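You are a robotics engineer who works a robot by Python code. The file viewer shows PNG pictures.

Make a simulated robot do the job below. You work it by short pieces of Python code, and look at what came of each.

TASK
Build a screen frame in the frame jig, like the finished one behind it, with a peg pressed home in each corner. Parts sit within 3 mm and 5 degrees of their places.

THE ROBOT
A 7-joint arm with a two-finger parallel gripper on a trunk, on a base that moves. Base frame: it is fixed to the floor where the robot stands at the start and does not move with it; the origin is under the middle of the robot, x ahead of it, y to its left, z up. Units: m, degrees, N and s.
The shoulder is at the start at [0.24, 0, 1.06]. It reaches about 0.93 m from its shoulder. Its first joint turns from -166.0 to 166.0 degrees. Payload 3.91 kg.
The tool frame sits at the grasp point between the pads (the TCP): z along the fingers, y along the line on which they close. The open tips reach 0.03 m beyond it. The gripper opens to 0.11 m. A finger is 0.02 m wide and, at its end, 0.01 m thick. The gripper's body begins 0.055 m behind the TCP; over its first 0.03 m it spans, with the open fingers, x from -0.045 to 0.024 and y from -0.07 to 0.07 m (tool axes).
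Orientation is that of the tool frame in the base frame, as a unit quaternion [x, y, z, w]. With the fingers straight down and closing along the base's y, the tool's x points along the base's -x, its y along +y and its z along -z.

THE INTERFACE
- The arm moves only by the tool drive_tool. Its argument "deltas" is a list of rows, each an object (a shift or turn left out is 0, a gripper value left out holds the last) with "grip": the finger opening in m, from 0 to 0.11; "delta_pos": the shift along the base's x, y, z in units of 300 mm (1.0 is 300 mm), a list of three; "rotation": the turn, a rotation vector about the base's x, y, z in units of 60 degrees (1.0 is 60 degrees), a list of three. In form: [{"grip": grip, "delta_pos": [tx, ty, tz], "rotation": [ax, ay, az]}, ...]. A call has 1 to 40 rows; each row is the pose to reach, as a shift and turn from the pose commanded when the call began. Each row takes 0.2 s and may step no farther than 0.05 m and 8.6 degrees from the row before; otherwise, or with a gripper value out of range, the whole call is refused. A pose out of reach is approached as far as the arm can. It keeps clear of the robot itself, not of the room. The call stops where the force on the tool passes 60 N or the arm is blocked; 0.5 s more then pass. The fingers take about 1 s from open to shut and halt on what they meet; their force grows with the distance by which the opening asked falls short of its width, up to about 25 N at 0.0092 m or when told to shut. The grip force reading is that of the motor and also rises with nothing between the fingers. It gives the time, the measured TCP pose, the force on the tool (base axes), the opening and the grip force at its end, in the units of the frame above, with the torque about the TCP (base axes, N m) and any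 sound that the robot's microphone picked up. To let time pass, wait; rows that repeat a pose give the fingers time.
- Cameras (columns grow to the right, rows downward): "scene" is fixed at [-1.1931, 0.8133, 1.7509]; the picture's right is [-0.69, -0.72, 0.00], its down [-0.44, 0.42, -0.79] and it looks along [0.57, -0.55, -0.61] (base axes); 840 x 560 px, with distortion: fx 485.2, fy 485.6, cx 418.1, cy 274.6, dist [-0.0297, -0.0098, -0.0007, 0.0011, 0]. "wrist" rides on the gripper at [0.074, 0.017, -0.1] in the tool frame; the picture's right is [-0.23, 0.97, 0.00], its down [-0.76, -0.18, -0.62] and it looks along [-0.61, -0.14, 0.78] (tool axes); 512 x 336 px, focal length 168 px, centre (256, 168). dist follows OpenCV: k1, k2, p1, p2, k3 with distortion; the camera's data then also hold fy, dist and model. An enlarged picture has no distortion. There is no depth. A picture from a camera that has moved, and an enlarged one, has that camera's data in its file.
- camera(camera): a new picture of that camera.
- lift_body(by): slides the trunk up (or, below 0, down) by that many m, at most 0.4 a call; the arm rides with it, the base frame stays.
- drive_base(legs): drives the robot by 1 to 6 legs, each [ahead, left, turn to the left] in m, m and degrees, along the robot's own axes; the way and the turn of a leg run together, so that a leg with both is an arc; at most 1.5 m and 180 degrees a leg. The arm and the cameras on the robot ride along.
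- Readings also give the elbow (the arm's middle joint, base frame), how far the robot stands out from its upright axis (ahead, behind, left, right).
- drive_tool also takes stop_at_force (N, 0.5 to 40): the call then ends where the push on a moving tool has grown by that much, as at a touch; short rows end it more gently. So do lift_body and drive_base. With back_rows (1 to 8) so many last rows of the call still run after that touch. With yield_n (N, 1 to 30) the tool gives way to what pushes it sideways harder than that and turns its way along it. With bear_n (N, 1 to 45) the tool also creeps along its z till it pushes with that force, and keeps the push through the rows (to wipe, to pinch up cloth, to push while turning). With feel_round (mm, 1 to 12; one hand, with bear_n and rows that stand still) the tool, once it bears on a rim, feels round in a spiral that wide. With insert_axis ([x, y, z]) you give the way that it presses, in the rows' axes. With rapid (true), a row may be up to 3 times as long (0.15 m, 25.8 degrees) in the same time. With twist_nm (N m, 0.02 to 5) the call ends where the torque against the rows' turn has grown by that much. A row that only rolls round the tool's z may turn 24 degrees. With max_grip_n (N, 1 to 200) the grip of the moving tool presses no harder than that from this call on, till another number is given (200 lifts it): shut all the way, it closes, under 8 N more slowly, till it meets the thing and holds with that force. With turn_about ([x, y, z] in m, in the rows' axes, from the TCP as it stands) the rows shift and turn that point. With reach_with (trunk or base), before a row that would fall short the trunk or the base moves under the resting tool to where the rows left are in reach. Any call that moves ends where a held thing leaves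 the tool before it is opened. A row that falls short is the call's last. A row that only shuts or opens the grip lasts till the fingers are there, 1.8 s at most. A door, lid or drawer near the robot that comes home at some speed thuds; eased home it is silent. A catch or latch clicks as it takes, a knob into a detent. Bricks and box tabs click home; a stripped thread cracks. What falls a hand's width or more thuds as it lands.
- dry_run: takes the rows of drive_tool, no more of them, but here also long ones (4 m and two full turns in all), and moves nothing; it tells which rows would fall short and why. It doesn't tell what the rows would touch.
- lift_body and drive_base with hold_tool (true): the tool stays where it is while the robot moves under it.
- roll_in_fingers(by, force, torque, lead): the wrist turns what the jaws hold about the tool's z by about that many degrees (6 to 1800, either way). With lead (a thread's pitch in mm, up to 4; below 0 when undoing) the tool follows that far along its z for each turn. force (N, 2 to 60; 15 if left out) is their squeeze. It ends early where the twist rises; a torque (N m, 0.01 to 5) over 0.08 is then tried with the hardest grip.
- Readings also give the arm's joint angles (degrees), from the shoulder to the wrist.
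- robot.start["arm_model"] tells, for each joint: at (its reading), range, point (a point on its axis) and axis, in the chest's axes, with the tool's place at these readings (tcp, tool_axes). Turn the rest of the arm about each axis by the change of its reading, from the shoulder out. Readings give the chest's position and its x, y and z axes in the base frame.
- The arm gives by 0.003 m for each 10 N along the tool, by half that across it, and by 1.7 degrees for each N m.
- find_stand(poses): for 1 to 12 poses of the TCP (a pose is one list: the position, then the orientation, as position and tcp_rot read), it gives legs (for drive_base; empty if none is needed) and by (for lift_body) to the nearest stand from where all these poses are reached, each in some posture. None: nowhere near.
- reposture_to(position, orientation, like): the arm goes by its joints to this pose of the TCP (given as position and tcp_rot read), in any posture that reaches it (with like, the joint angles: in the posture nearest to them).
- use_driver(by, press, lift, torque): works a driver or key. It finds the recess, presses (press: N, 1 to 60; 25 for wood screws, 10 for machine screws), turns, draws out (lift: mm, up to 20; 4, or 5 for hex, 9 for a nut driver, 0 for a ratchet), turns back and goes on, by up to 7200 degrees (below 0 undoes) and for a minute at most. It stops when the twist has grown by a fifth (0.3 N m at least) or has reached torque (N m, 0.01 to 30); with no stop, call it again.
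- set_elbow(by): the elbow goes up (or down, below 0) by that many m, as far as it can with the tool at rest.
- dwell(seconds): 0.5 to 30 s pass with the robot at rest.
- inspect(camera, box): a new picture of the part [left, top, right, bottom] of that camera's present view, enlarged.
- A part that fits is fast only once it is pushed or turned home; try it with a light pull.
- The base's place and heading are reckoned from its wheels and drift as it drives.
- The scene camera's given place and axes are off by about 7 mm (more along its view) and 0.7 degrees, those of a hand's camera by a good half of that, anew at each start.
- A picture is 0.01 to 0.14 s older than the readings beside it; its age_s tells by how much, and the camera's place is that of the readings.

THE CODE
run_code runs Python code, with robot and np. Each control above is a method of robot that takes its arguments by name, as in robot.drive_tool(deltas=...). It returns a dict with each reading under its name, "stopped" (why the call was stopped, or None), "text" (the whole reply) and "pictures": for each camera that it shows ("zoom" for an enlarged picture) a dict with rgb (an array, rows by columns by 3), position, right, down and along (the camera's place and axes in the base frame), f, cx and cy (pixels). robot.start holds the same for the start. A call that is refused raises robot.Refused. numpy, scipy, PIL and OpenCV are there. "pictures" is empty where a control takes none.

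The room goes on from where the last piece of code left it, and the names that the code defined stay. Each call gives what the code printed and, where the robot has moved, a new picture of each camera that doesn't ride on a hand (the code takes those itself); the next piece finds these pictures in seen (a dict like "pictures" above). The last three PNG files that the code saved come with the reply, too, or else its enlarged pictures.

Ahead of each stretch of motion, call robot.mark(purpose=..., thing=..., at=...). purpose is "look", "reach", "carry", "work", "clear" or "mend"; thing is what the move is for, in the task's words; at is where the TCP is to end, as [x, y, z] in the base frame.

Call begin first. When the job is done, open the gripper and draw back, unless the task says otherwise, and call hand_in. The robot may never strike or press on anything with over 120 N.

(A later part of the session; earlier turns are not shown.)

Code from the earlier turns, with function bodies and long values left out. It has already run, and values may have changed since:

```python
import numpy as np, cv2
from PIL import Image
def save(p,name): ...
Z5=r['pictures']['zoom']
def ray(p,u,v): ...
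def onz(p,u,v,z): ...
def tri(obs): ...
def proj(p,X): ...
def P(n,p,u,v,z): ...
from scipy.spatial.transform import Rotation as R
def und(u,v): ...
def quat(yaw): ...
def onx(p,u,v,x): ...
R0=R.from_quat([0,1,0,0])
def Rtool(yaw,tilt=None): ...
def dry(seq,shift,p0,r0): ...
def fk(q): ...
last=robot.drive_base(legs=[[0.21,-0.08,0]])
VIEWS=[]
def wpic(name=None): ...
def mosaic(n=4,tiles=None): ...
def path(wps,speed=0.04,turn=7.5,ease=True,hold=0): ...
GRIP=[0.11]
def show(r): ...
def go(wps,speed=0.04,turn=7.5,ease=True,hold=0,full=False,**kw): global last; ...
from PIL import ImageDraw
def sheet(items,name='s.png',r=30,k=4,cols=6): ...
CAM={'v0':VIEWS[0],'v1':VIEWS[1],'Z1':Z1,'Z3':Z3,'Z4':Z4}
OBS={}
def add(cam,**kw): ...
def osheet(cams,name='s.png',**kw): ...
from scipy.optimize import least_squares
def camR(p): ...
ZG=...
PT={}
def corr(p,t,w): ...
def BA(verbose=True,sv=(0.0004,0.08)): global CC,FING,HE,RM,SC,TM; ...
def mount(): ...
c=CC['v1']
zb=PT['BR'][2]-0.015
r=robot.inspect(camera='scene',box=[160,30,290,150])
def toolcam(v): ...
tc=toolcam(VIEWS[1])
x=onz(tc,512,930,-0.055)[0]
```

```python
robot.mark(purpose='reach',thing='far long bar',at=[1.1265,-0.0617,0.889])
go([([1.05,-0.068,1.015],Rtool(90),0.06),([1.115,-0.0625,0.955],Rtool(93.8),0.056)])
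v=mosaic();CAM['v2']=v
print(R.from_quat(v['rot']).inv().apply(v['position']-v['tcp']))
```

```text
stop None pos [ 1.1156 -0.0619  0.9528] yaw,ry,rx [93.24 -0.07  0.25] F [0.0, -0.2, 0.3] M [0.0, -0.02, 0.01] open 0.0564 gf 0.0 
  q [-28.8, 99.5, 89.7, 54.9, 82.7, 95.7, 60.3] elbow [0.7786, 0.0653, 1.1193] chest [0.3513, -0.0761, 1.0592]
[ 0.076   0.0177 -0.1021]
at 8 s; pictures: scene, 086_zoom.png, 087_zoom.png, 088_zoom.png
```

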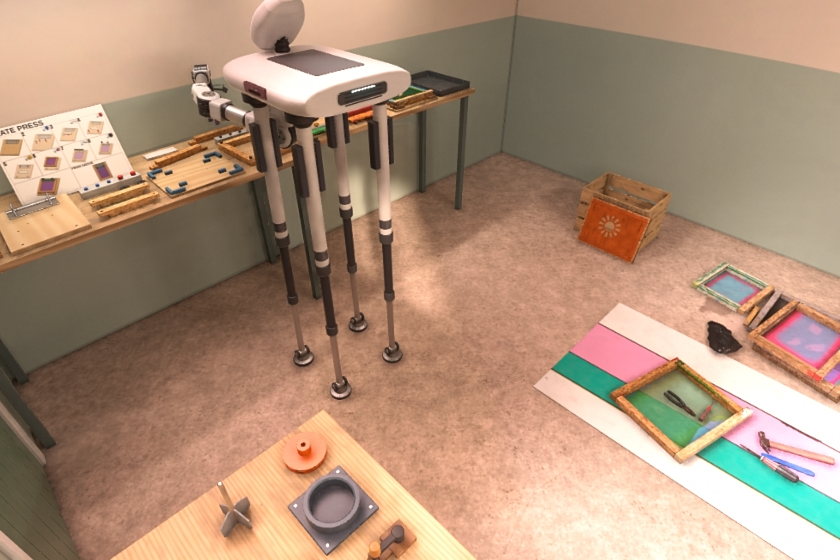

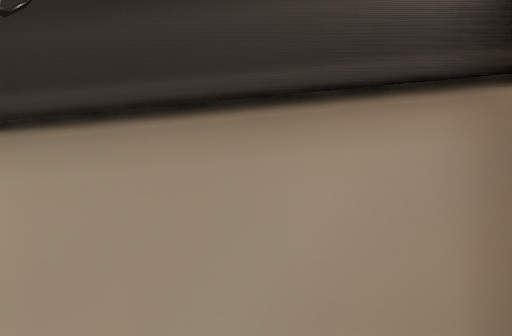

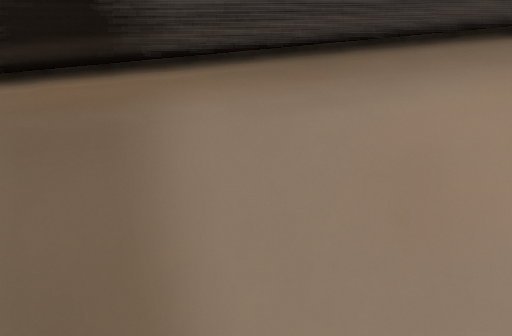

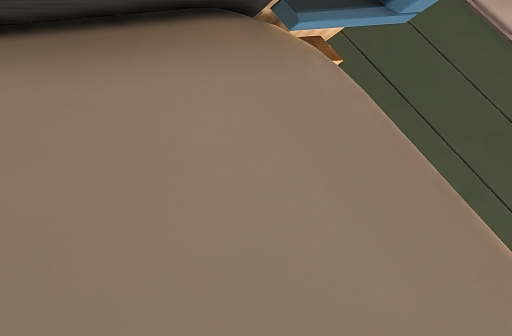

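View /workdir/runs/start0/view2.jpg

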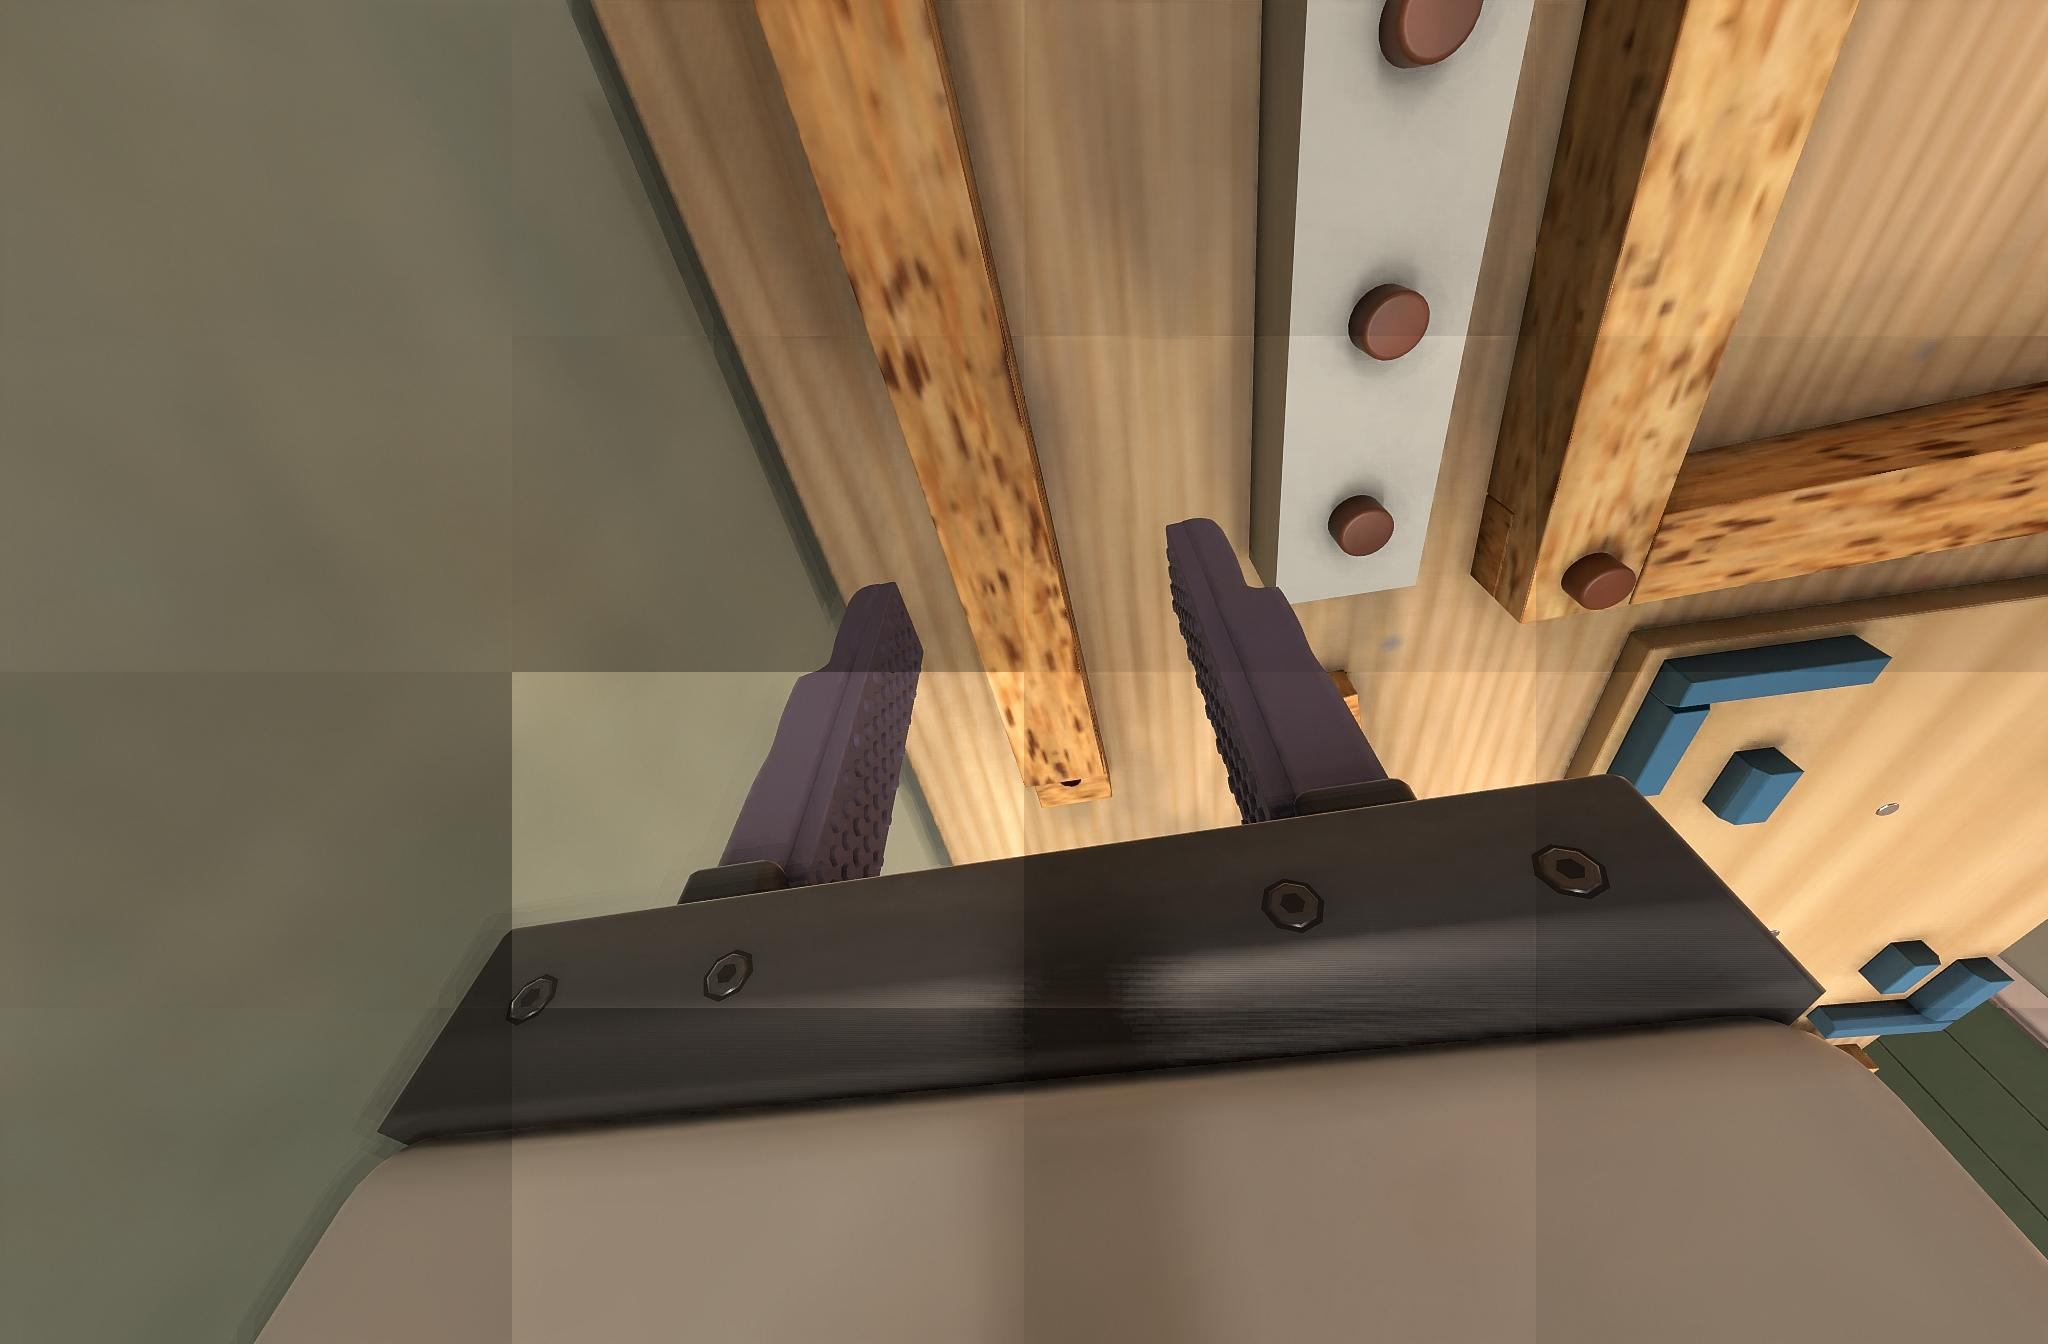

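```python
for i in range(2):
    p=wpic();print(p['position'],p['along'],p['right'])
print(VIEWS[2]['position'],VIEWS[2]['along'],VIEWS[2]['right'])
last=robot.dwell(seconds=0.5);show(last);print(last['tcp_rot'])
p=wpic();print(p['position'],p['along'],p['right'])
Rt=R.from_quat(last['tcp_rot']);print(Rt.inv().apply(p['position']-np.array(last['position'])),(Rt.inv()*R.from_matrix(camR(p))).as_matrix())
add('v2',p2=(1394,319),p1=(1363,529),fFL=(1604,586),blkNL=(1416,585),sR=(1887,809),BL=(1071,780),tLn=(895,582),tLf=(923,652),tRn=(1166,524))
osheet(['v2'],r=45,k=3,cols=5)
```

```text
[ 1.1021 -0.1392  1.0546] [ 0.1074  0.6176 -0.7792] [-0.9852  0.1718  0.0004]
[ 1.1021 -0.1392  1.0546] [ 0.1074  0.6176 -0.7792] [-0.9852  0.1718  0.0004]
[ 1.1021 -0.1392  1.0546] [ 0.1074  0.6176 -0.7792] [-0.9852  0.1718  0.0004]
stop None pos [ 1.1154 -0.0617  0.953 ] yaw,ry,rx [93.24 -0.15  0.33] F [0.1, -0.1, 0.7] M [-0.04, 0.0, -0.02] open 0.0564 gf 0.0 
  q [-28.9, 99.5, 89.7, 55.2, 82.7, 95.6, 60.3] elbow [0.7808, 0.0668, 1.1185] chest [0.3512, -0.0761, 1.0592]
[0.727, -0.687, -0.001, -0.003]
[ 1.1008 -0.1375  1.0547] [ 0.1103  0.6172 -0.779 ] [-0.9854  0.17   -0.0048]
[ 0.0743  0.0186 -0.1022] [[-0.2254 -0.7631 -0.6057]
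 [ 0.9743 -0.1746 -0.1427]
 [ 0.0031 -0.6222  0.7828]]
at 8 s; pictures: scene, s.png
```

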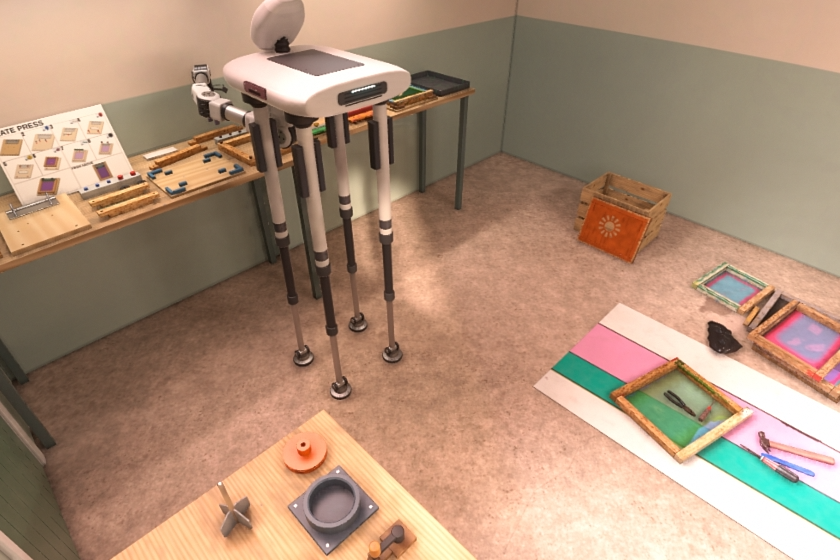

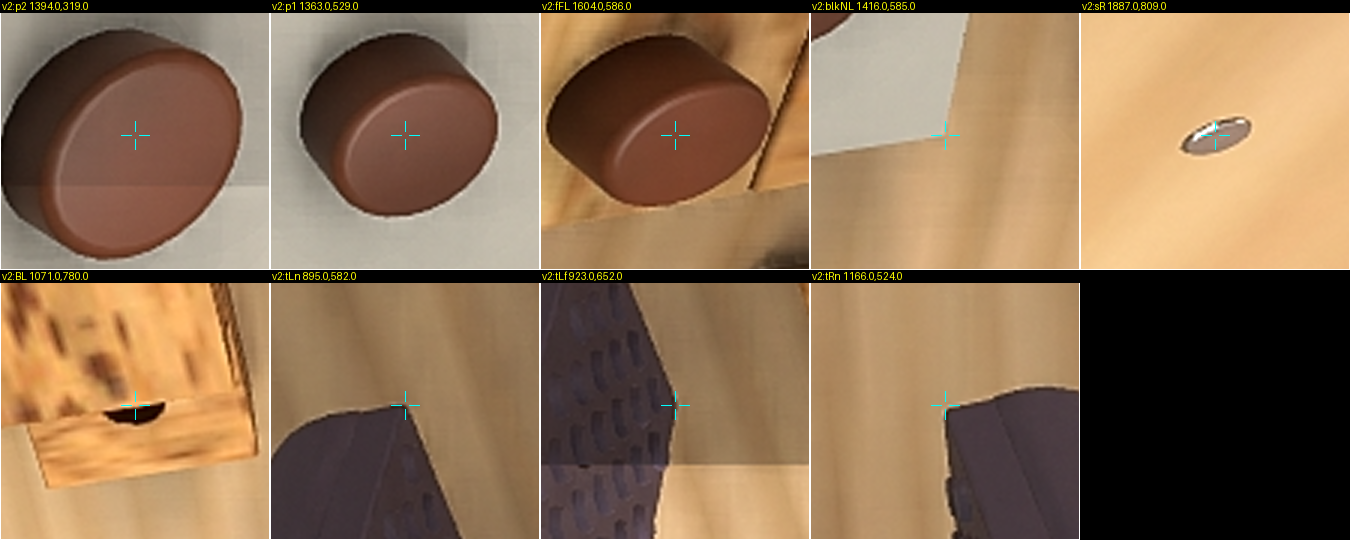

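```python
v=mosaic();CAM['v3']=v
a=cv2.cvtColor(VIEWS[2]['rgb'],cv2.COLOR_RGB2GRAY).astype(np.float32);b=cv2.cvtColor(v['rgb'],cv2.COLOR_RGB2GRAY).astype(np.float32)
for (x,y) in [(900,200),(1390,200),(1700,500),(1750,790),(1290,900)]:
    w=cv2.createHanningWindow((160,160),cv2.CV_32F)
    print(x,y,cv2.phaseCorrelate(a[y-80:y+80,x-80:x+80].copy(),b[y-80:y+80,x-80:x+80].copy(),w))
print(proj(VIEWS[2],PT['p1']),proj(v,PT['p1']))
print(last['text'])
for V,q in [(VIEWS[1],[-54.3, 107.3, 71.6, 105.1, 67.8, 102.2, 48.8]),(VIEWS[2],[-28.8, 99.5, 89.7, 54.9, 82.7, 95.7, 60.3]),(v,last['joint angles'])]:
    t,Rr,_=fk(q);Ch=np.array(last['chest axes']).T;print(np.array(last['chest position'])+Ch@t,V['tcp'])
Image.new('RGB',(8,8)).save('n.png')
```

```text
900 200 ((0.8452874183209076, -0.3396513593766173), 0.836695336997509)
1390 200 ((0.17749279844068155, -0.04910171932196761), 0.5309246316552162)
1700 500 ((2.2475302260240255, -0.27672417011335426), 1.006965620443225)
1750 790 ((2.316923173372629, 0.49301669060875497), 0.9567781975865364)
1290 900 ((-0.023739590557696033, 0.025312902473487497), 1.0094763641059399)
[1360.7005  525.6523] [1359.487   521.6662]
t: 8.0
position: [1.1154, -0.0617, 0.953]
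tcp_rot: [0.727, -0.687, -0.001, -0.003]
wrist_force: [0.1, -0.1, 0.7]
mean force: [0.02, 0.01, -0.37]
moment: [-0.04, 0.0, -0.02]
opening: 0.0564
grip_force: 0.0
joint angles: [-28.9, 99.5, 89.7, 55.2, 82.7, 95.6, 60.3]
elbow: [0.7808, 0.0668, 1.1185]
trunk travel left (down, up): [-0.575, 0.107]
robot x, y, heading: [0.2108, -0.0787, 0.3]
stands out: [0.961, 0.34, 0.34, 0.34]
chest position: [0.3512, -0.0761, 1.0592]
chest axes: [[1.0, 0.0035, 0.0], [-0.0035, 1.0, 0.0], [0.0, 0.0, 1.0]]
[ 0.8987 -0.0891  1.0617] [ 0.8977 -0.09    1.0623]
[ 1.1155 -0.0606  0.9542] [ 1.1156 -0.0619  0.9528]
[ 1.1151 -0.0612  0.9539] [ 1.1154 -0.0617  0.953 ]
at 8 s; pictures: n.png
```

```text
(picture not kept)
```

```python
TM=np.array([0.074,0.017,-0.1])
def mount():
    rs=[(R.from_quat(v['rot']).inv()*R.from_matrix(camR(v['base']))).as_quat() for v in VIEWS]
    rs.append((R.from_quat(robot.start['tcp_rot']).inv()*R.from_matrix(camR(Z5))).as_quat())
    return np.array([0.074,0.017,-0.1]),R.from_quat(rs).mean().as_matrix()
TM,RM=mount();RM0=RM.copy();print(RM)
def mount(): return np.array([0.074,0.017,-0.1]),RM0
def fuse(v):
    b=v['base'];Ra=R.from_quat(v['rot']);Rb=R.from_matrix(camR(b)@RM0.T)
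    Rt=R.concatenate([Ra,Rb]).mean()
    t=(v['tcp']+b['position']-Rb.apply(TM))/2
    v['position']=t+Rt.apply(TM);v['right'],v['down'],v['along']=(Rt.as_matrix()@RM0).T
for v in VIEWS: fuse(v)
def toolpose(c):
    tc=toolcam(CAM[c]);Rt=camR(CC[c])@camR(tc).T
    return CC[c]['position']-Rt@tc['position'],R.from_matrix(Rt)
def yawtilt(r): return (r*R0.inv()).as_euler('zyx',degrees=True).round(2)
add('v2',p2=(1396,325),p1=(1366.3,533),fFL=(1607.7,589.5),blkNL=(1416,585.3),sR=(1887.3,809.2),BL=(1070.5,780.5),tLn=(896,581.5),tLf=(923.8,652),tRn=(1165.8,525))
# v3 = same place after the dwell
for (c,n),uv in list(OBS.items()):
    if c=='v2' and n[0]!='t':
        a=cv2.cvtColor(VIEWS[2]['rgb'],cv2.COLOR_RGB2GRAY);b=cv2.cvtColor(VIEWS[3]['rgb'],cv2.COLOR_RGB2GRAY)
        q,st,_=cv2.calcOpticalFlowPyrLK(a,b,np.float32([[uv]]),None,winSize=(41,41),maxLevel=1)
        OBS[('v3',n)]=tuple(q[0,0].astype(float))
BA(sv=(0.0008,0.11))
t,r=toolpose('v3');print(t,yawtilt(r))
c=CC['v2'];zt=PT['BR'][2]+0.015
for n,u,v in [('far edge',755,0),('far edge',932,515),('far corner',1025,786),('near edge',928,0),('near edge',1032,475),('near corner',1102,776)]: print(n,onz(c,u,v,zt))
print(onz(c,1042,807,zt-0.015),onz(c,1111,797,zt-0.015))
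Image.fromarray(VIEWS[2]['rgb'][0:850,700:1250]).resize((825,1275),Image.BICUBIC).save('c.png')
```

```text
[[-0.2273 -0.762  -0.6064]
 [ 0.9738 -0.1776 -0.1419]
 [ 0.0004 -0.6228  0.7824]]
cost 16.461860258188715 HE t(tool) mm [ 1.5609 -1.9318  3.2503] sd [0.3068 1.2128 1.6504] rot [ 0.2706 -0.0331 -0.1169] [0.1641 0.108  0.0885]
scene [ 3.3053  5.8425 -0.317 ] [ 0.2855  0.089  -0.1615] finger [0.0098 0.0285 0.0006] [0.0001 0.0019 0.0003]
v0 [-0.0965  0.0507 -0.1224] [0.0009 0.0221 0.0604]
v1 [-0.7639 -0.0934 -0.1489] [ 0.0054 -0.1029 -0.0299]
v2 [0.5773 0.3665 0.2233] [ 0.0018  0.024  -0.003 ]
v3 [-0.001  -0.0976  0.2021] [0.0023 0.0272 0.0278]
fFR [ 0.974  -0.205   0.8908] [0.7 0.7 2.1] 3
p3 [ 1.032  -0.1444  0.8908] [0.7 0.7 2.1] 3
p2 [ 1.0308 -0.0944  0.8909] [0.6 0.7 2.1] 5
blkNL [ 1.01   -0.02    0.8824] [0.7 0.8 2.1] 5
BL [1.1201 0.0623 0.8672] [0.7 1.1 2.2] 4
fNR [ 0.7246 -0.2199  0.8908] [0.7 1.1 2.1] 1
p4 [ 1.0329 -0.1943  0.8908] [0.7 0.7 2.1] 2
BR [ 1.136  -0.1874  0.8672] [1.  0.9 2.2] 2
AR [1.0247 0.0522 0.8671] [0.9 1.  2.2] 2
fFL [ 0.9622 -0.0154  0.8908] [0.7 0.8 2.1] 4
fNL [ 0.7128 -0.0309  0.8908] [1.2 0.9 2.1] 2
sR [0.7831 0.1416 0.8638] [1.2 1.2 2.2] 4
blkNR [ 1.013  -0.2194  0.8823] [0.7 0.7 2.1] 2
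blkFR [ 1.0526 -0.2188  0.8823] [0.8 0.8 2.1] 1
p1 [ 1.0302 -0.0444  0.8909] [0.6 0.8 2.1] 4
blkFL [ 1.0491 -0.0193  0.8823] [1.8 1.2 2.1] 1
AL [0.9712 0.2965 0.8671] [2.4 1.7 2.2] 1
sL [0.7813 0.2413 0.8638] [2.2 1.6 2.2] 1
big res [('v0', 'blkNL', array([ 1.9, -0.3])), ('v1', 'tRf', array([ 0.5, -2.6])), ('v0', 'p1', array([-1.6, -0. ]))]
[ 1.1146 -0.0619  0.9538] [93.29 -0.19  0.3 ]
far edge [ 1.1482 -0.1661  0.8822]
far edge [ 1.1422 -0.0647  0.8822]
far corner [1.1358 0.0459 0.8822]
near edge [ 1.1178 -0.1608  0.8822]
near edge [ 1.1138 -0.0712  0.8822]
near corner [1.1072 0.0453 0.8822]
[1.1339 0.0763 0.8672] [1.1051 0.0749 0.8672]
at 8 s; pictures: c.png
```

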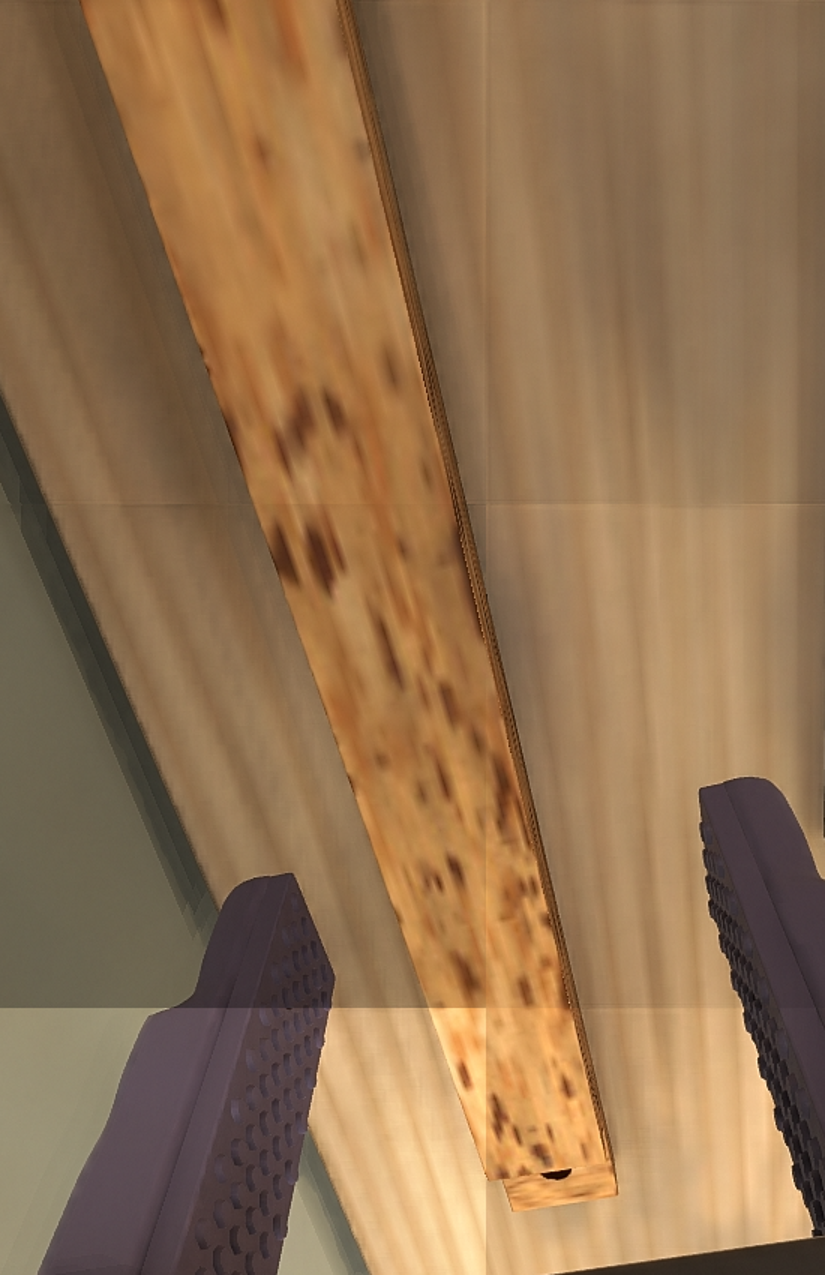

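```python
def crop(c,box,k,name='c.png',grid=20,pts=None,lines=None,gain=1.0):
    p=CAM[c];x0,y0,x1,y1=box
    im=Image.fromarray(np.asarray(p['rgb']).astype(np.uint8)).crop(box).resize((int((x1-x0)*k),int((y1-y0)*k)),Image.BICUBIC)
    if gain!=1: im=Image.fromarray((255*(np.asarray(im)/255.)**gain).astype(np.uint8))
    d=ImageDraw.Draw(im)
    f=lambda uv:((uv[0]-x0)*k,(uv[1]-y0)*k)
    if lines is not None:
        for a,b in lines: d.line([f(proj(CC[c],a)),f(proj(CC[c],b))],fill=(255,0,0))
    if pts is not None:
        for a in pts:
            x,y=f(proj(CC[c],a));d.line([x-6,y,x+6,y],fill=(0,255,0));d.line([x,y-6,x,y+6],fill=(0,255,0))
    if grid:
        for x in range((x0//grid+1)*grid,x1,grid): d.line([(x-x0)*k,0,(x-x0)*k,6],fill=(255,255,255));d.text(((x-x0)*k-10,6),str(x),fill=(255,255,255))
        for y in range((y0//grid+1)*grid,y1,grid): d.line([0,(y-y0)*k,6,(y-y0)*k],fill=(255,255,255));d.text((8,(y-y0)*k-5),str(y),fill=(255,255,255))
    if name: im.save(name)
    return im
crop('v2',(1590,600,1920,850),4,'c1.png',gain=0.7)
crop('v1',(1490,340,1730,620),4,'c2.png',gain=0.7)
crop('v2',(1780,920,2040,1060),5,'c3.png',gain=0.7)
```

```text
at 8 s; pictures: c1.png, c2.png, c3.png
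```

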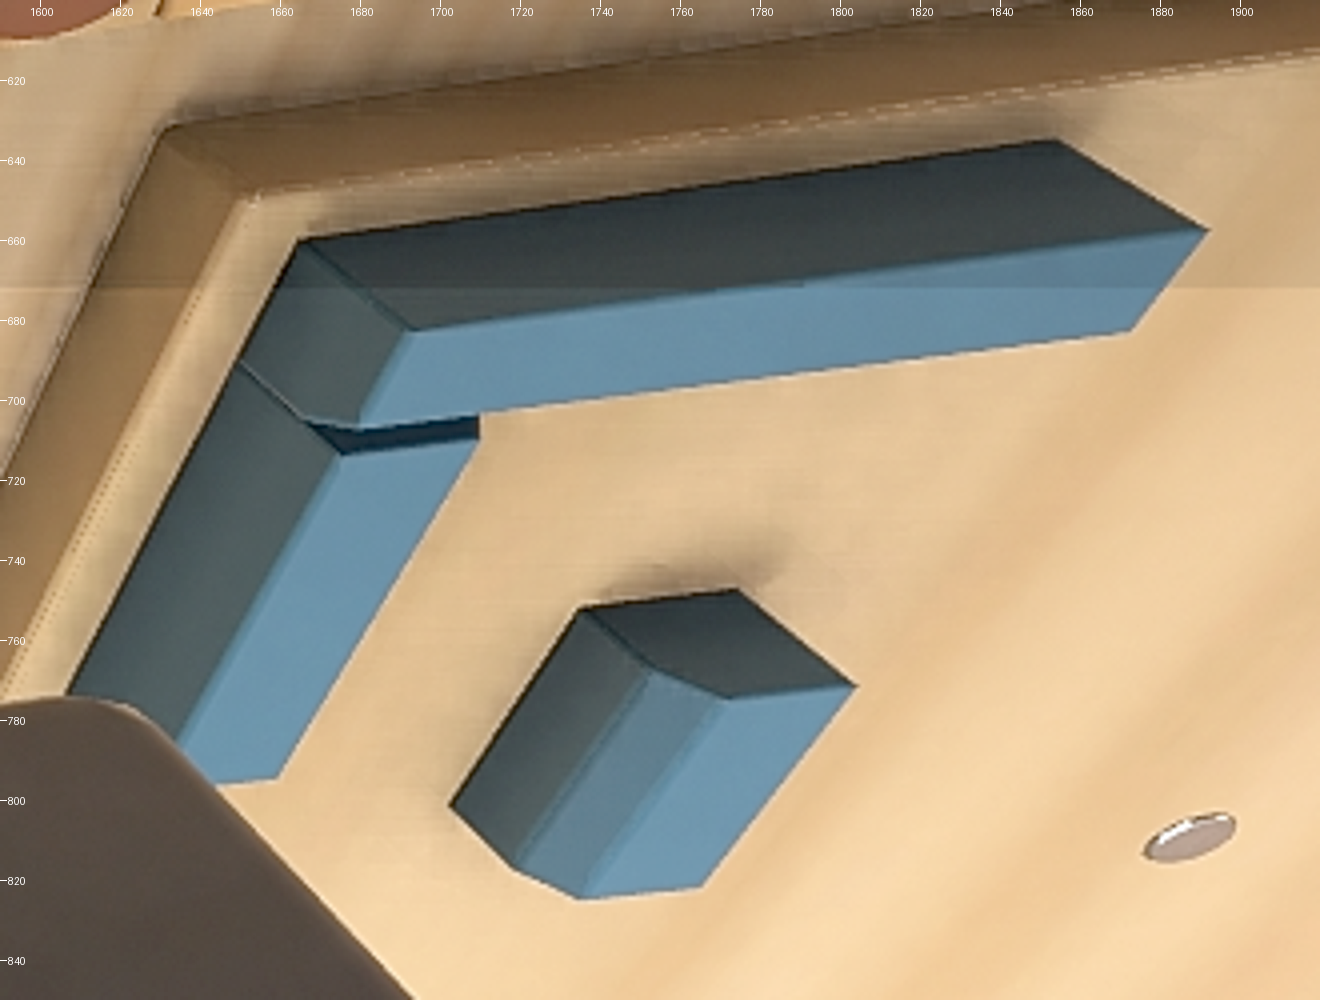

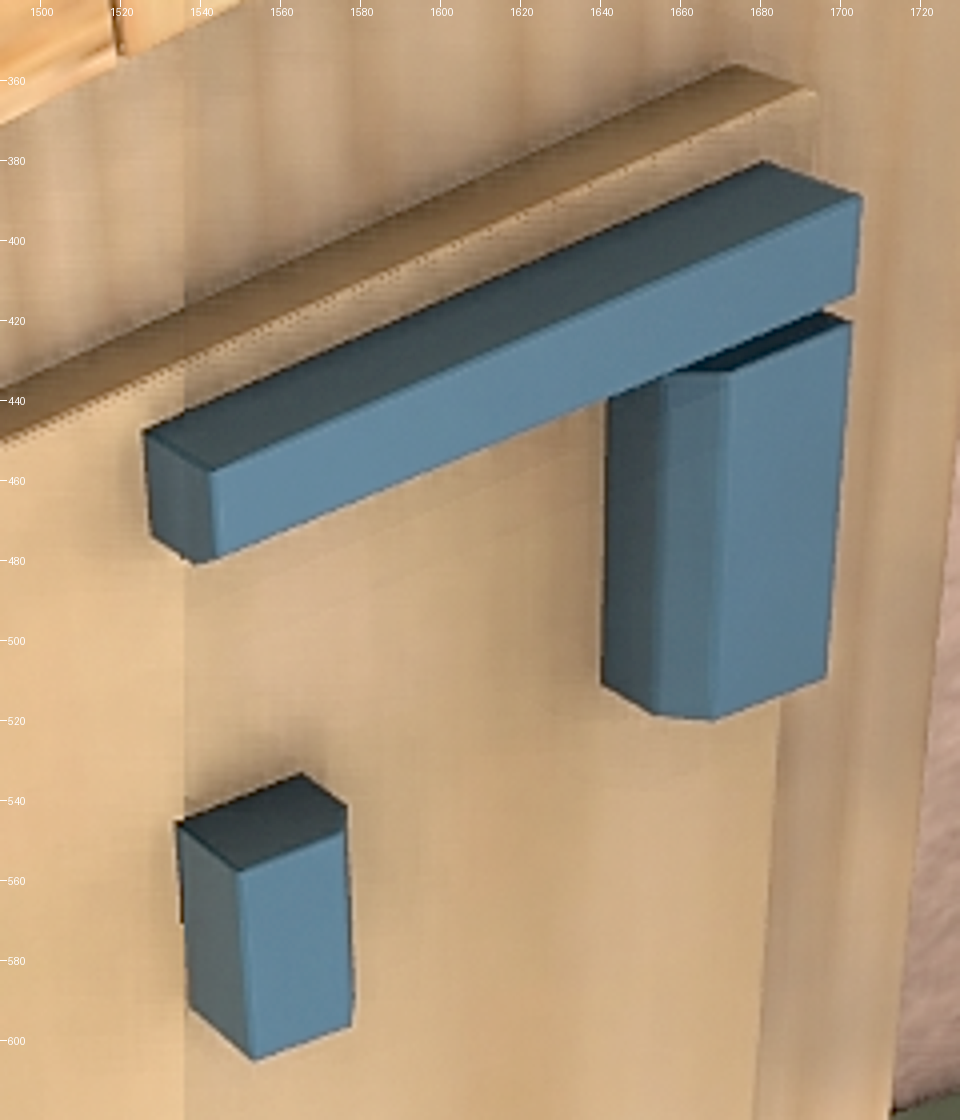

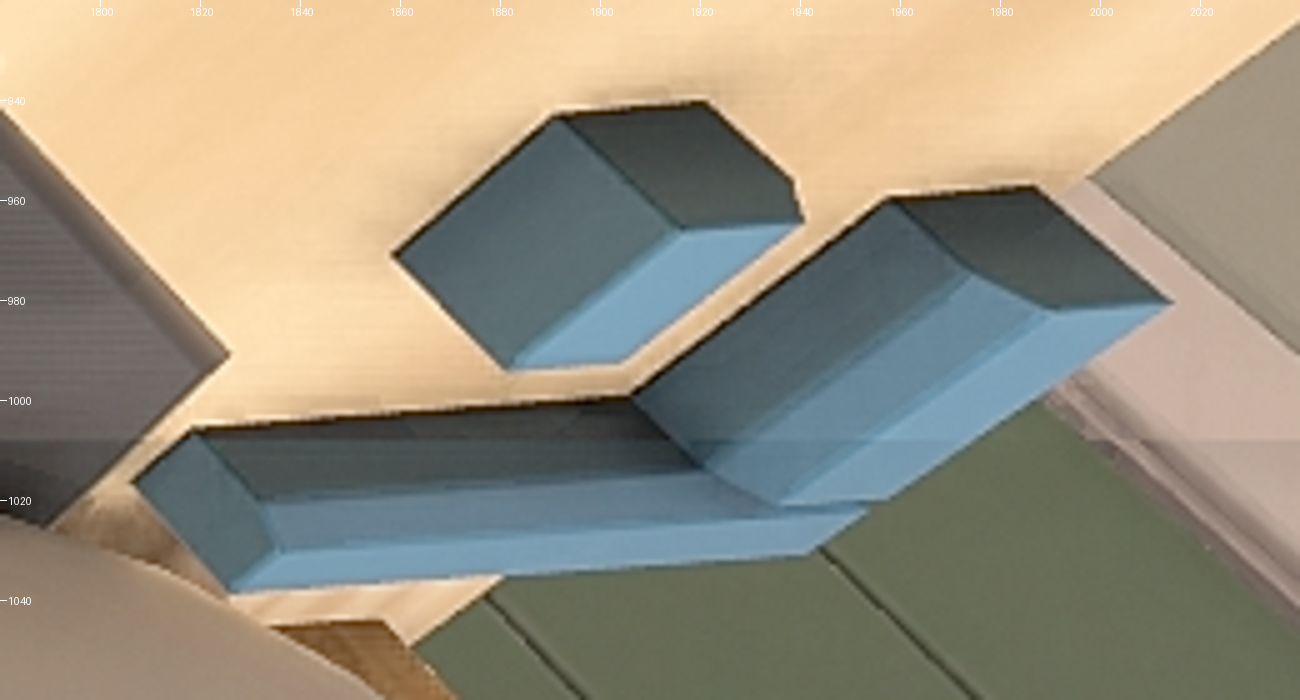

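```python
JN=['cx','cy','phi','z0','Ai','Bi','w','h','c','d','Ae0','Bs0','Ii','I0','I1']
J=dict(cx=0.786,cy=0.19,phi=0.02,z0=0.8635,Ai=0.111,Bi=0.141,w=0.012,h=0.012,c=0.003,d=0.004,Ae0=0.06,Bs0=0.09,Ii=0.079,I0=0.06,I1=0.09)
JOBS=[]
def jadd(cam,sa,sb,txt):
    for it in txt.split(';'):
        if not it.strip(): continue
        e,uv=it.split(':');JOBS.append((cam,sa,sb,compile('('+e.strip()+')','j','eval'),e.strip(),np.array(eval(uv),float)))
def jpt(a,b,z,Jd=None):
    Jd=Jd or J;c,s=np.cos(Jd['phi']),np.sin(Jd['phi'])
    return np.array([Jd['cx']+c*a-s*b,Jd['cy']+s*a+c*b,Jd['z0']+z])
jadd('v2',1,-1,"Ai+w,Bi+w,0:1664.2,660;Ai+w,Bi+w,h:1693,682.7;Ae0,Bi+w,0:1854.2,634.7;Ae0,Bi+w,h:1892.7,657.2;Ae0,Bi+c,h:1872.7,682.7;Ai+w,Bi+c,h:1679.5,707;Ai+w,Bi,h:1675.5,713.7;Ai+c,Bi,h:1710,709.5;Ai+c,Bs0,h:1659.2,794.7;Ii,I1,0:1734.5,752;Ii-w,I1,0:1774.5,747;Ii-w,I1,h:1804.5,771.2;Ii-c,I1,h:1772.2,774.7;Ii,I0,0:1702.2,801.2;Ii-c,I0,h:1735,825;Ii-w,I0,h:1765.7,821.7;Ii,I1,h-d:1752.5,766.7")
jadd('v1',-1,-1,"Ai+w,Bi+w,0:1681.2,380;Ai+w,Bi+w,h:1705.5,389;Ai+w,Bi+c,h:1703.7,413.2;Ae0,Bi+w,0:1525.7,447.5;Ae0,Bi+w,h:1543.2,458;Ae0,Bi+c,h:1543.5,480;Ae0,Bi,0:1527.5,473.7;Ai+w,Bi,h:1703,420.2;Ai+c,Bi,h:1672.2,433.2;Ai,Bs0,0:1640.2,511;Ai+c,Bs0,h:1669,520.2;Ai+w,Bs0,h:1696.7,509.2;Ii-w,I1,0:1533.7,545.5;Ii,I1,0:1565.5,533;Ii-w,I1,h:1550.2,558;Ii-w,I0,h:1553.5,605.5;Ii-c,I0,h:1578,596.2;Ii-w,I0,0:1537,591.7")
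jadd('v2',-1,1,"Ii-w,I0,0:1891,943.2;Ii,I0,0:1921.2,940;Ii-w,I1,0:1858.2,970.8;Ii-w,I0,h:1916.2,966.2;Ii-c,I0,h:1941,964.2;Ii-w,I1,h:1881.2,994;Ai,Bs0,0:1957.6,959.6;Ai+w,Bs0,0:1987,956.8;Ai+w,Bs0,h:2014.8,980.2;Ai,Bi,0:1906.2,999.2;Ae0,Bi,0:1818.4,1005.8;Ae0,Bi+w,0:1806.4,1016.2;Ae0,Bi+w,h:1826.2,1039;Ai+w,Bi+w,h:1941.6,1030.6")
def fproj(p,X):
    d=X-p['position'];z=d@p['along']
    return np.stack([p['cx']+p['f']*(d@p['right'])/z,p['cy']+p['f']*(d@p['down'])/z],-1)
def BA(verbose=False,sv=(0.0008,0.11)):
    global CC,HE,SC,FING
    cnt={}
    for (c,n) in OBS:
        if n[:2] not in('tL','tR'): cnt.setdefault(n,[]).append(c)
    ing={n:g for g,l in ZG.items() for n in l}
    names=[n for n in cnt if len(cnt[n])>1 or (n in ing and any(len(cnt.get(m,[]))>1 for m in ZG[ing[n]]))]
    wv=sorted({c for c,n in OBS if c[0]=='v'}|{j[0] for j in JOBS if j[0][0]=='v'},key=lambda s:int(s[1:]))
    X0=[]
    for n in names:
        if n in PT: X0.append(PT[n])
        elif len(cnt[n])>1: X0.append(tri([(CAM[c],*OBS[(c,n)]) for c in cnt[n]])[0])
        else: X0.append(onz(CAM[cnt[n][0]],*OBS[(cnt[n][0],n)],0.87))
    oj=15+6*len(wv);o=oj+len(JN)
    x0=np.r_[HE,SC,FING,np.zeros(6*len(wv)),[J[k] for k in JN],np.ravel(X0)]
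    def cams(x):
        C={}
        for c in CAM:
            if c in wv:
                k=15+6*wv.index(c);C[c]=corr(CAM[c],x[:3]+x[k:k+3],x[3:6]+x[k+3:k+6])
            elif c[0]=='v': C[c]=corr(CAM[c],x[:3],x[3:6])
            else: C[c]=corr(CAM[c],x[6:9],x[9:12])
        return C
    def res(x,lab=False):
        C=cams(x);X=dict(zip(names,x[o:].reshape(-1,3)));r=[];L=[];Jd=dict(zip(JN,x[oj:o]))
        tc=corr({'position':TM,'right':RM[:,0],'down':RM[:,1],'along':RM[:,2],'f':1,'cx':0,'cy':0},x[:3],x[3:6])
        for (c,n),uv in OBS.items():
            if n[:2] in('tL','tR'):
                P=[x[12] if n[2]=='n' else -x[12],(CAM[c]['opening']/2+x[14])*(1 if n[1]=='R' else -1),x[13]]
                e=proj(tc,P)*CAM[c]['f']+[CAM[c]['cx'],CAM[c]['cy']]-uv; r+=list(e/1.5)
            elif n in X:
                e=proj(C[c],X[n])-uv; r+=list(e/0.7)
            else: continue
            L.append((c,n,e))
        for c,sa,sb,code,txt,uv in JOBS:
            a,b,z=eval(code,{},Jd);e=proj(C[c],jpt(sa*a,sb*b,z,Jd))-uv;r+=list(e/0.9);L.append((c,f'{sa},{sb}:{txt}',e))
        for g,l in ZG.items():
            zs=np.array([X[n][2] for n in l if n in X])
            if len(zs)>1: r+=list((zs-zs.mean())/0.0002)
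        r+=list(x[:3]/0.003)+list(x[3:6]/np.radians(0.35))+list(x[6:9]/0.012)+list(x[9:12]/np.radians(0.7))
        r+=[(x[12]-0.01)/0.001,(x[13]-0.03)/0.002,x[14]/0.001]
        pv=x[15:oj].reshape(-1,6);r+=list((pv[:,:3]/sv[0]).ravel())+list((pv[:,3:]/np.radians(sv[1])).ravel())
        return L if lab else np.array(r)
    s=least_squares(res,x0,x_scale=0.001,loss='soft_l1',f_scale=2.0,max_nfev=25,ftol=1e-4)
    x=s.x;CC=cams(x);HE=x[:6];SC=x[6:12];FING=x[12:15];J.update(zip(JN,map(float,x[oj:o])))
    PT.update(dict(zip(names,x[o:].reshape(-1,3))))
    sd=np.sqrt(np.diag(np.linalg.inv(s.jac.T@s.jac)))
    print('cost',round(s.cost,1),'HE t(tool) mm',RM@x[:3]*1000,'rot',np.degrees(x[3:6]),'finger',x[12:15])
    for i,c in enumerate(wv):
        if verbose or i>=len(wv)-2: print(c,(x[15+6*i:18+6*i]*1000).round(1),np.degrees(x[18+6*i:21+6*i]).round(2))
    print('jig',{k:round(v,4) for k,v in J.items()},'phi deg',round(np.degrees(J['phi']),2),'sd',(sd[oj:oj+4]*1000).round(1))
    if verbose:
        for i,n in enumerate(names): print(n,PT[n],(sd[o+3*i:o+3*i+3]*1000).round(1),len(cnt[n]))
    print('big res',[(c,n,e.round(1).tolist()) for c,n,e in res(x,True) if np.abs(e).max()>2])
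BA(True)
t,r=toolpose('v3');print(t,yawtilt(r),(PT['BL']+PT['BR'])/2)
```

```text
cost 20.7 HE t(tool) mm [ 1.5849 -1.9946  3.2417] rot [ 0.2714 -0.0102 -0.1073] finger [0.0098 0.0285 0.0006]
v0 [-0.1  0.  -0.1] [0.01 0.01 0.06]
v1 [-0.8 -0.1 -0.2] [-0.   -0.1  -0.03]
v2 [0.6 0.4 0.3] [0.01 0.04 0.  ]
v3 [ 0.  -0.1  0.2] [0.   0.03 0.03]
jig {'cx': 0.7817, 'cy': 0.192, 'phi': 0.0147, 'z0': 0.8638, 'Ai': 0.1104, 'Bi': 0.1402, 'w': 0.014, 'h': 0.0128, 'c': 0.0031, 'd': 0.0047, 'Ae0': 0.0654, 'Bs0': 0.0955, 'Ii': 0.0792, 'I0': 0.07, 'I1': 0.0997} phi deg 0.84 sd [1.2 1.5 2.5 2.2]
fFR [ 0.9739 -0.205   0.8908] [0.7 0.7 2.1] 3
p3 [ 1.0319 -0.1444  0.8908] [0.7 0.7 2.1] 3
p2 [ 1.0307 -0.0944  0.8909] [0.6 0.7 2.1] 5
blkNL [ 1.01   -0.02    0.8824] [0.6 0.8 2.1] 5
BL [1.12   0.0623 0.8672] [0.7 1.1 2.2] 4
fNR [ 0.7246 -0.2199  0.8908] [0.7 1.  2.1] 1
p4 [ 1.0328 -0.1942  0.8908] [0.7 0.7 2.1] 2
BR [ 1.1359 -0.1873  0.8672] [1.  0.9 2.2] 2
AR [1.0246 0.0523 0.8672] [0.9 1.  2.2] 2
fFL [ 0.9621 -0.0154  0.8908] [0.7 0.8 2.1] 4
fNL [ 0.7127 -0.0308  0.8909] [1.2 0.9 2.1] 2
sR [0.783  0.1416 0.864 ] [1.1 1.2 2.1] 4
blkNR [ 1.0129 -0.2193  0.8823] [0.7 0.7 2.1] 2
blkFR [ 1.0525 -0.2188  0.8824] [0.8 0.8 2.1] 1
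p1 [ 1.0301 -0.0443  0.8909] [0.6 0.8 2.1] 4
blkFL [ 1.0491 -0.0193  0.8824] [1.8 1.2 2.1] 1
AL [0.9712 0.2964 0.8672] [2.4 1.7 2.2] 1
sL [0.7811 0.2413 0.864 ] [2.2 1.6 2.1] 1
big res [('v1', 'tRf', [0.5, -2.6])]
[ 1.1146 -0.0619  0.9538] [93.29 -0.18  0.3 ] [ 1.1279 -0.0625  0.8672]
at 8 s; pictures: none, as the robot has not moved
```

```python
CUR=list(toolpose('v3'))
def path(wps,speed=0.04,turn=7.5,ease=True,hold=0):
    from scipy.interpolate import PchipInterpolator
    p0,r0=CUR
    X=[np.zeros(6)];G=[GRIP[0]]
    for p,r,g in wps:
        X.append(np.r_[np.array(p)-p0,(r*r0.inv()).as_rotvec(degrees=True)]); G.append(G[-1] if g is None else g)
    X=np.array(X)
    def cost(D): return np.maximum(np.linalg.norm(D[:,:3],axis=1)/speed,np.linalg.norm(D[:,3:],axis=1)/turn)
    s=np.r_[0,np.cumsum(np.maximum(cost(np.diff(X,axis=0)),1e-3))]
    if len(X)>2: f=PchipInterpolator(s,X)
    else: f=lambda t: np.outer(t/s[-1],X[1])
    t=np.linspace(0,s[-1],600);Y=f(t);L=np.r_[0,np.cumsum(cost(np.diff(Y,axis=0)))]
    tot=max(L[-1],1e-9)
    if ease and tot>1.0:
        n=int(np.ceil(tot+1.2)); w=np.ones(n); w[0]=0.5; w[-1]=0.35
        if n>3: w[-2]=0.8
        while tot/w.sum()>1.05: w=np.insert(w,1,1.0)
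    else: w=np.ones(max(1,int(np.ceil(tot))))
    u=np.cumsum(w)/w.sum()*tot
    tt=np.interp(u,L,t);tt[-1]=s[-1];Y=f(tt);Y[-1]=X[-1];g=np.interp(tt,s,G)
    rows=[{'delta_pos':[float(a) for a in y[:3]/0.3],'rotation':[float(a) for a in y[3:]/60],'grip':float(gg)} for y,gg in zip(Y,g)]
    return rows+[dict(rows[-1]) for _ in range(hold)]
def go(wps,speed=0.04,turn=7.5,ease=True,hold=0,full=False,then_grip=None,**kw):
    global last
    rows=path(wps,speed,turn,ease,hold)
    if then_grip is not None: rows.append(dict(rows[-1],grip=float(then_grip)))
    last=robot.drive_tool(deltas=rows,**kw); GRIP[0]=rows[-1]['grip']
    if last['stopped'] or 'bear_n' in kw or 'yield_n' in kw: CUR[:]=[np.array(last['position']),R.from_quat(last['tcp_rot'])]
    else: CUR[:]=[np.array(wps[-1][0],float),wps[-1][1]]
    show(last)
    if full or last['stopped']: print(last['text'])
    else:
        for l in last['text'].split('\n'):
            if 'sound' in l.lower() or 'heard' in l.lower() or 'short' in l.lower(): print(l)
    return last
def grip(g,**kw):
    global last
    last=robot.drive_tool(deltas=[{'grip':float(g)}],**kw);GRIP[0]=g;show(last)
    for l in last['text'].split('\n'):
        if 'sound' in l.lower() or 'heard' in l.lower(): print(l)
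def view():
    v=mosaic();fuse(v);c=f'v{len(VIEWS)-1}';CAM[c]=v;CC[c]=corr(v,HE[:3],HE[3:])
    Image.fromarray(v['rgb'][:1080]).save('v.png');print(c);return c
robot.mark(purpose='reach',thing='far long bar',at=[1.1275,-0.0625,0.889])
go([([1.126,-0.0625,0.925],Rtool(93.3),0.052),([1.1275,-0.0625,0.889],Rtool(93.3),0.05)],speed=0.02,full=True)
grip(0.0)
c=view()
```

```text
stop None pos [ 1.1291 -0.0653  0.8876] yaw,ry,rx [93.32  0.16 -0.  ] F [0.6, -0.2, 0.3] M [0.05, -0.01, -0.02] open 0.0512 gf 0.1 
  q [-26.4, 94.3, 92.3, 51.3, 85.1, 91.0, 62.0] elbow [0.7879, 0.0535, 1.0868] chest [0.3512, -0.0761, 1.0592]
t: 9.4
position: [1.1291, -0.0653, 0.8876]
tcp_rot: [0.727, -0.686, -0.001, 0.001]
wrist_force: [0.6, -0.2, 0.3]
moment: [0.05, -0.01, -0.02]
opening: 0.0512
grip_force: 0.1
joint angles: [-26.4, 94.3, 92.3, 51.3, 85.1, 91.0, 62.0]
elbow: [0.7879, 0.0535, 1.0868]
joints allow a turn about the tool's z of: [110.0, -230.0]
trunk travel left (down, up): [-0.575, 0.107]
robot x, y, heading: [0.2107, -0.0787, 0.3]
stands out: [0.976, 0.34, 0.34, 0.34]
chest position: [0.3512, -0.0761, 1.0592]
chest axes: [[1.0, 0.0035, 0.0], [-0.0035, 1.0, 0.0], [0.0, 0.0, 1.0]]
stop None pos [ 1.1292 -0.065   0.8877] yaw,ry,rx [93.32  0.   -0.  ] F [0.3, -0.6, -0.3] M [-0.01, -0.03, -0.02] open 0.0295 gf 25.1 
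  q [-26.5, 94.3, 92.3, 51.4, 85.1, 91.0, 62.0] elbow [0.7889, 0.0521, 1.0857] chest [0.3512, -0.076, 1.0592]
v4
at 10 s; pictures: scene
```

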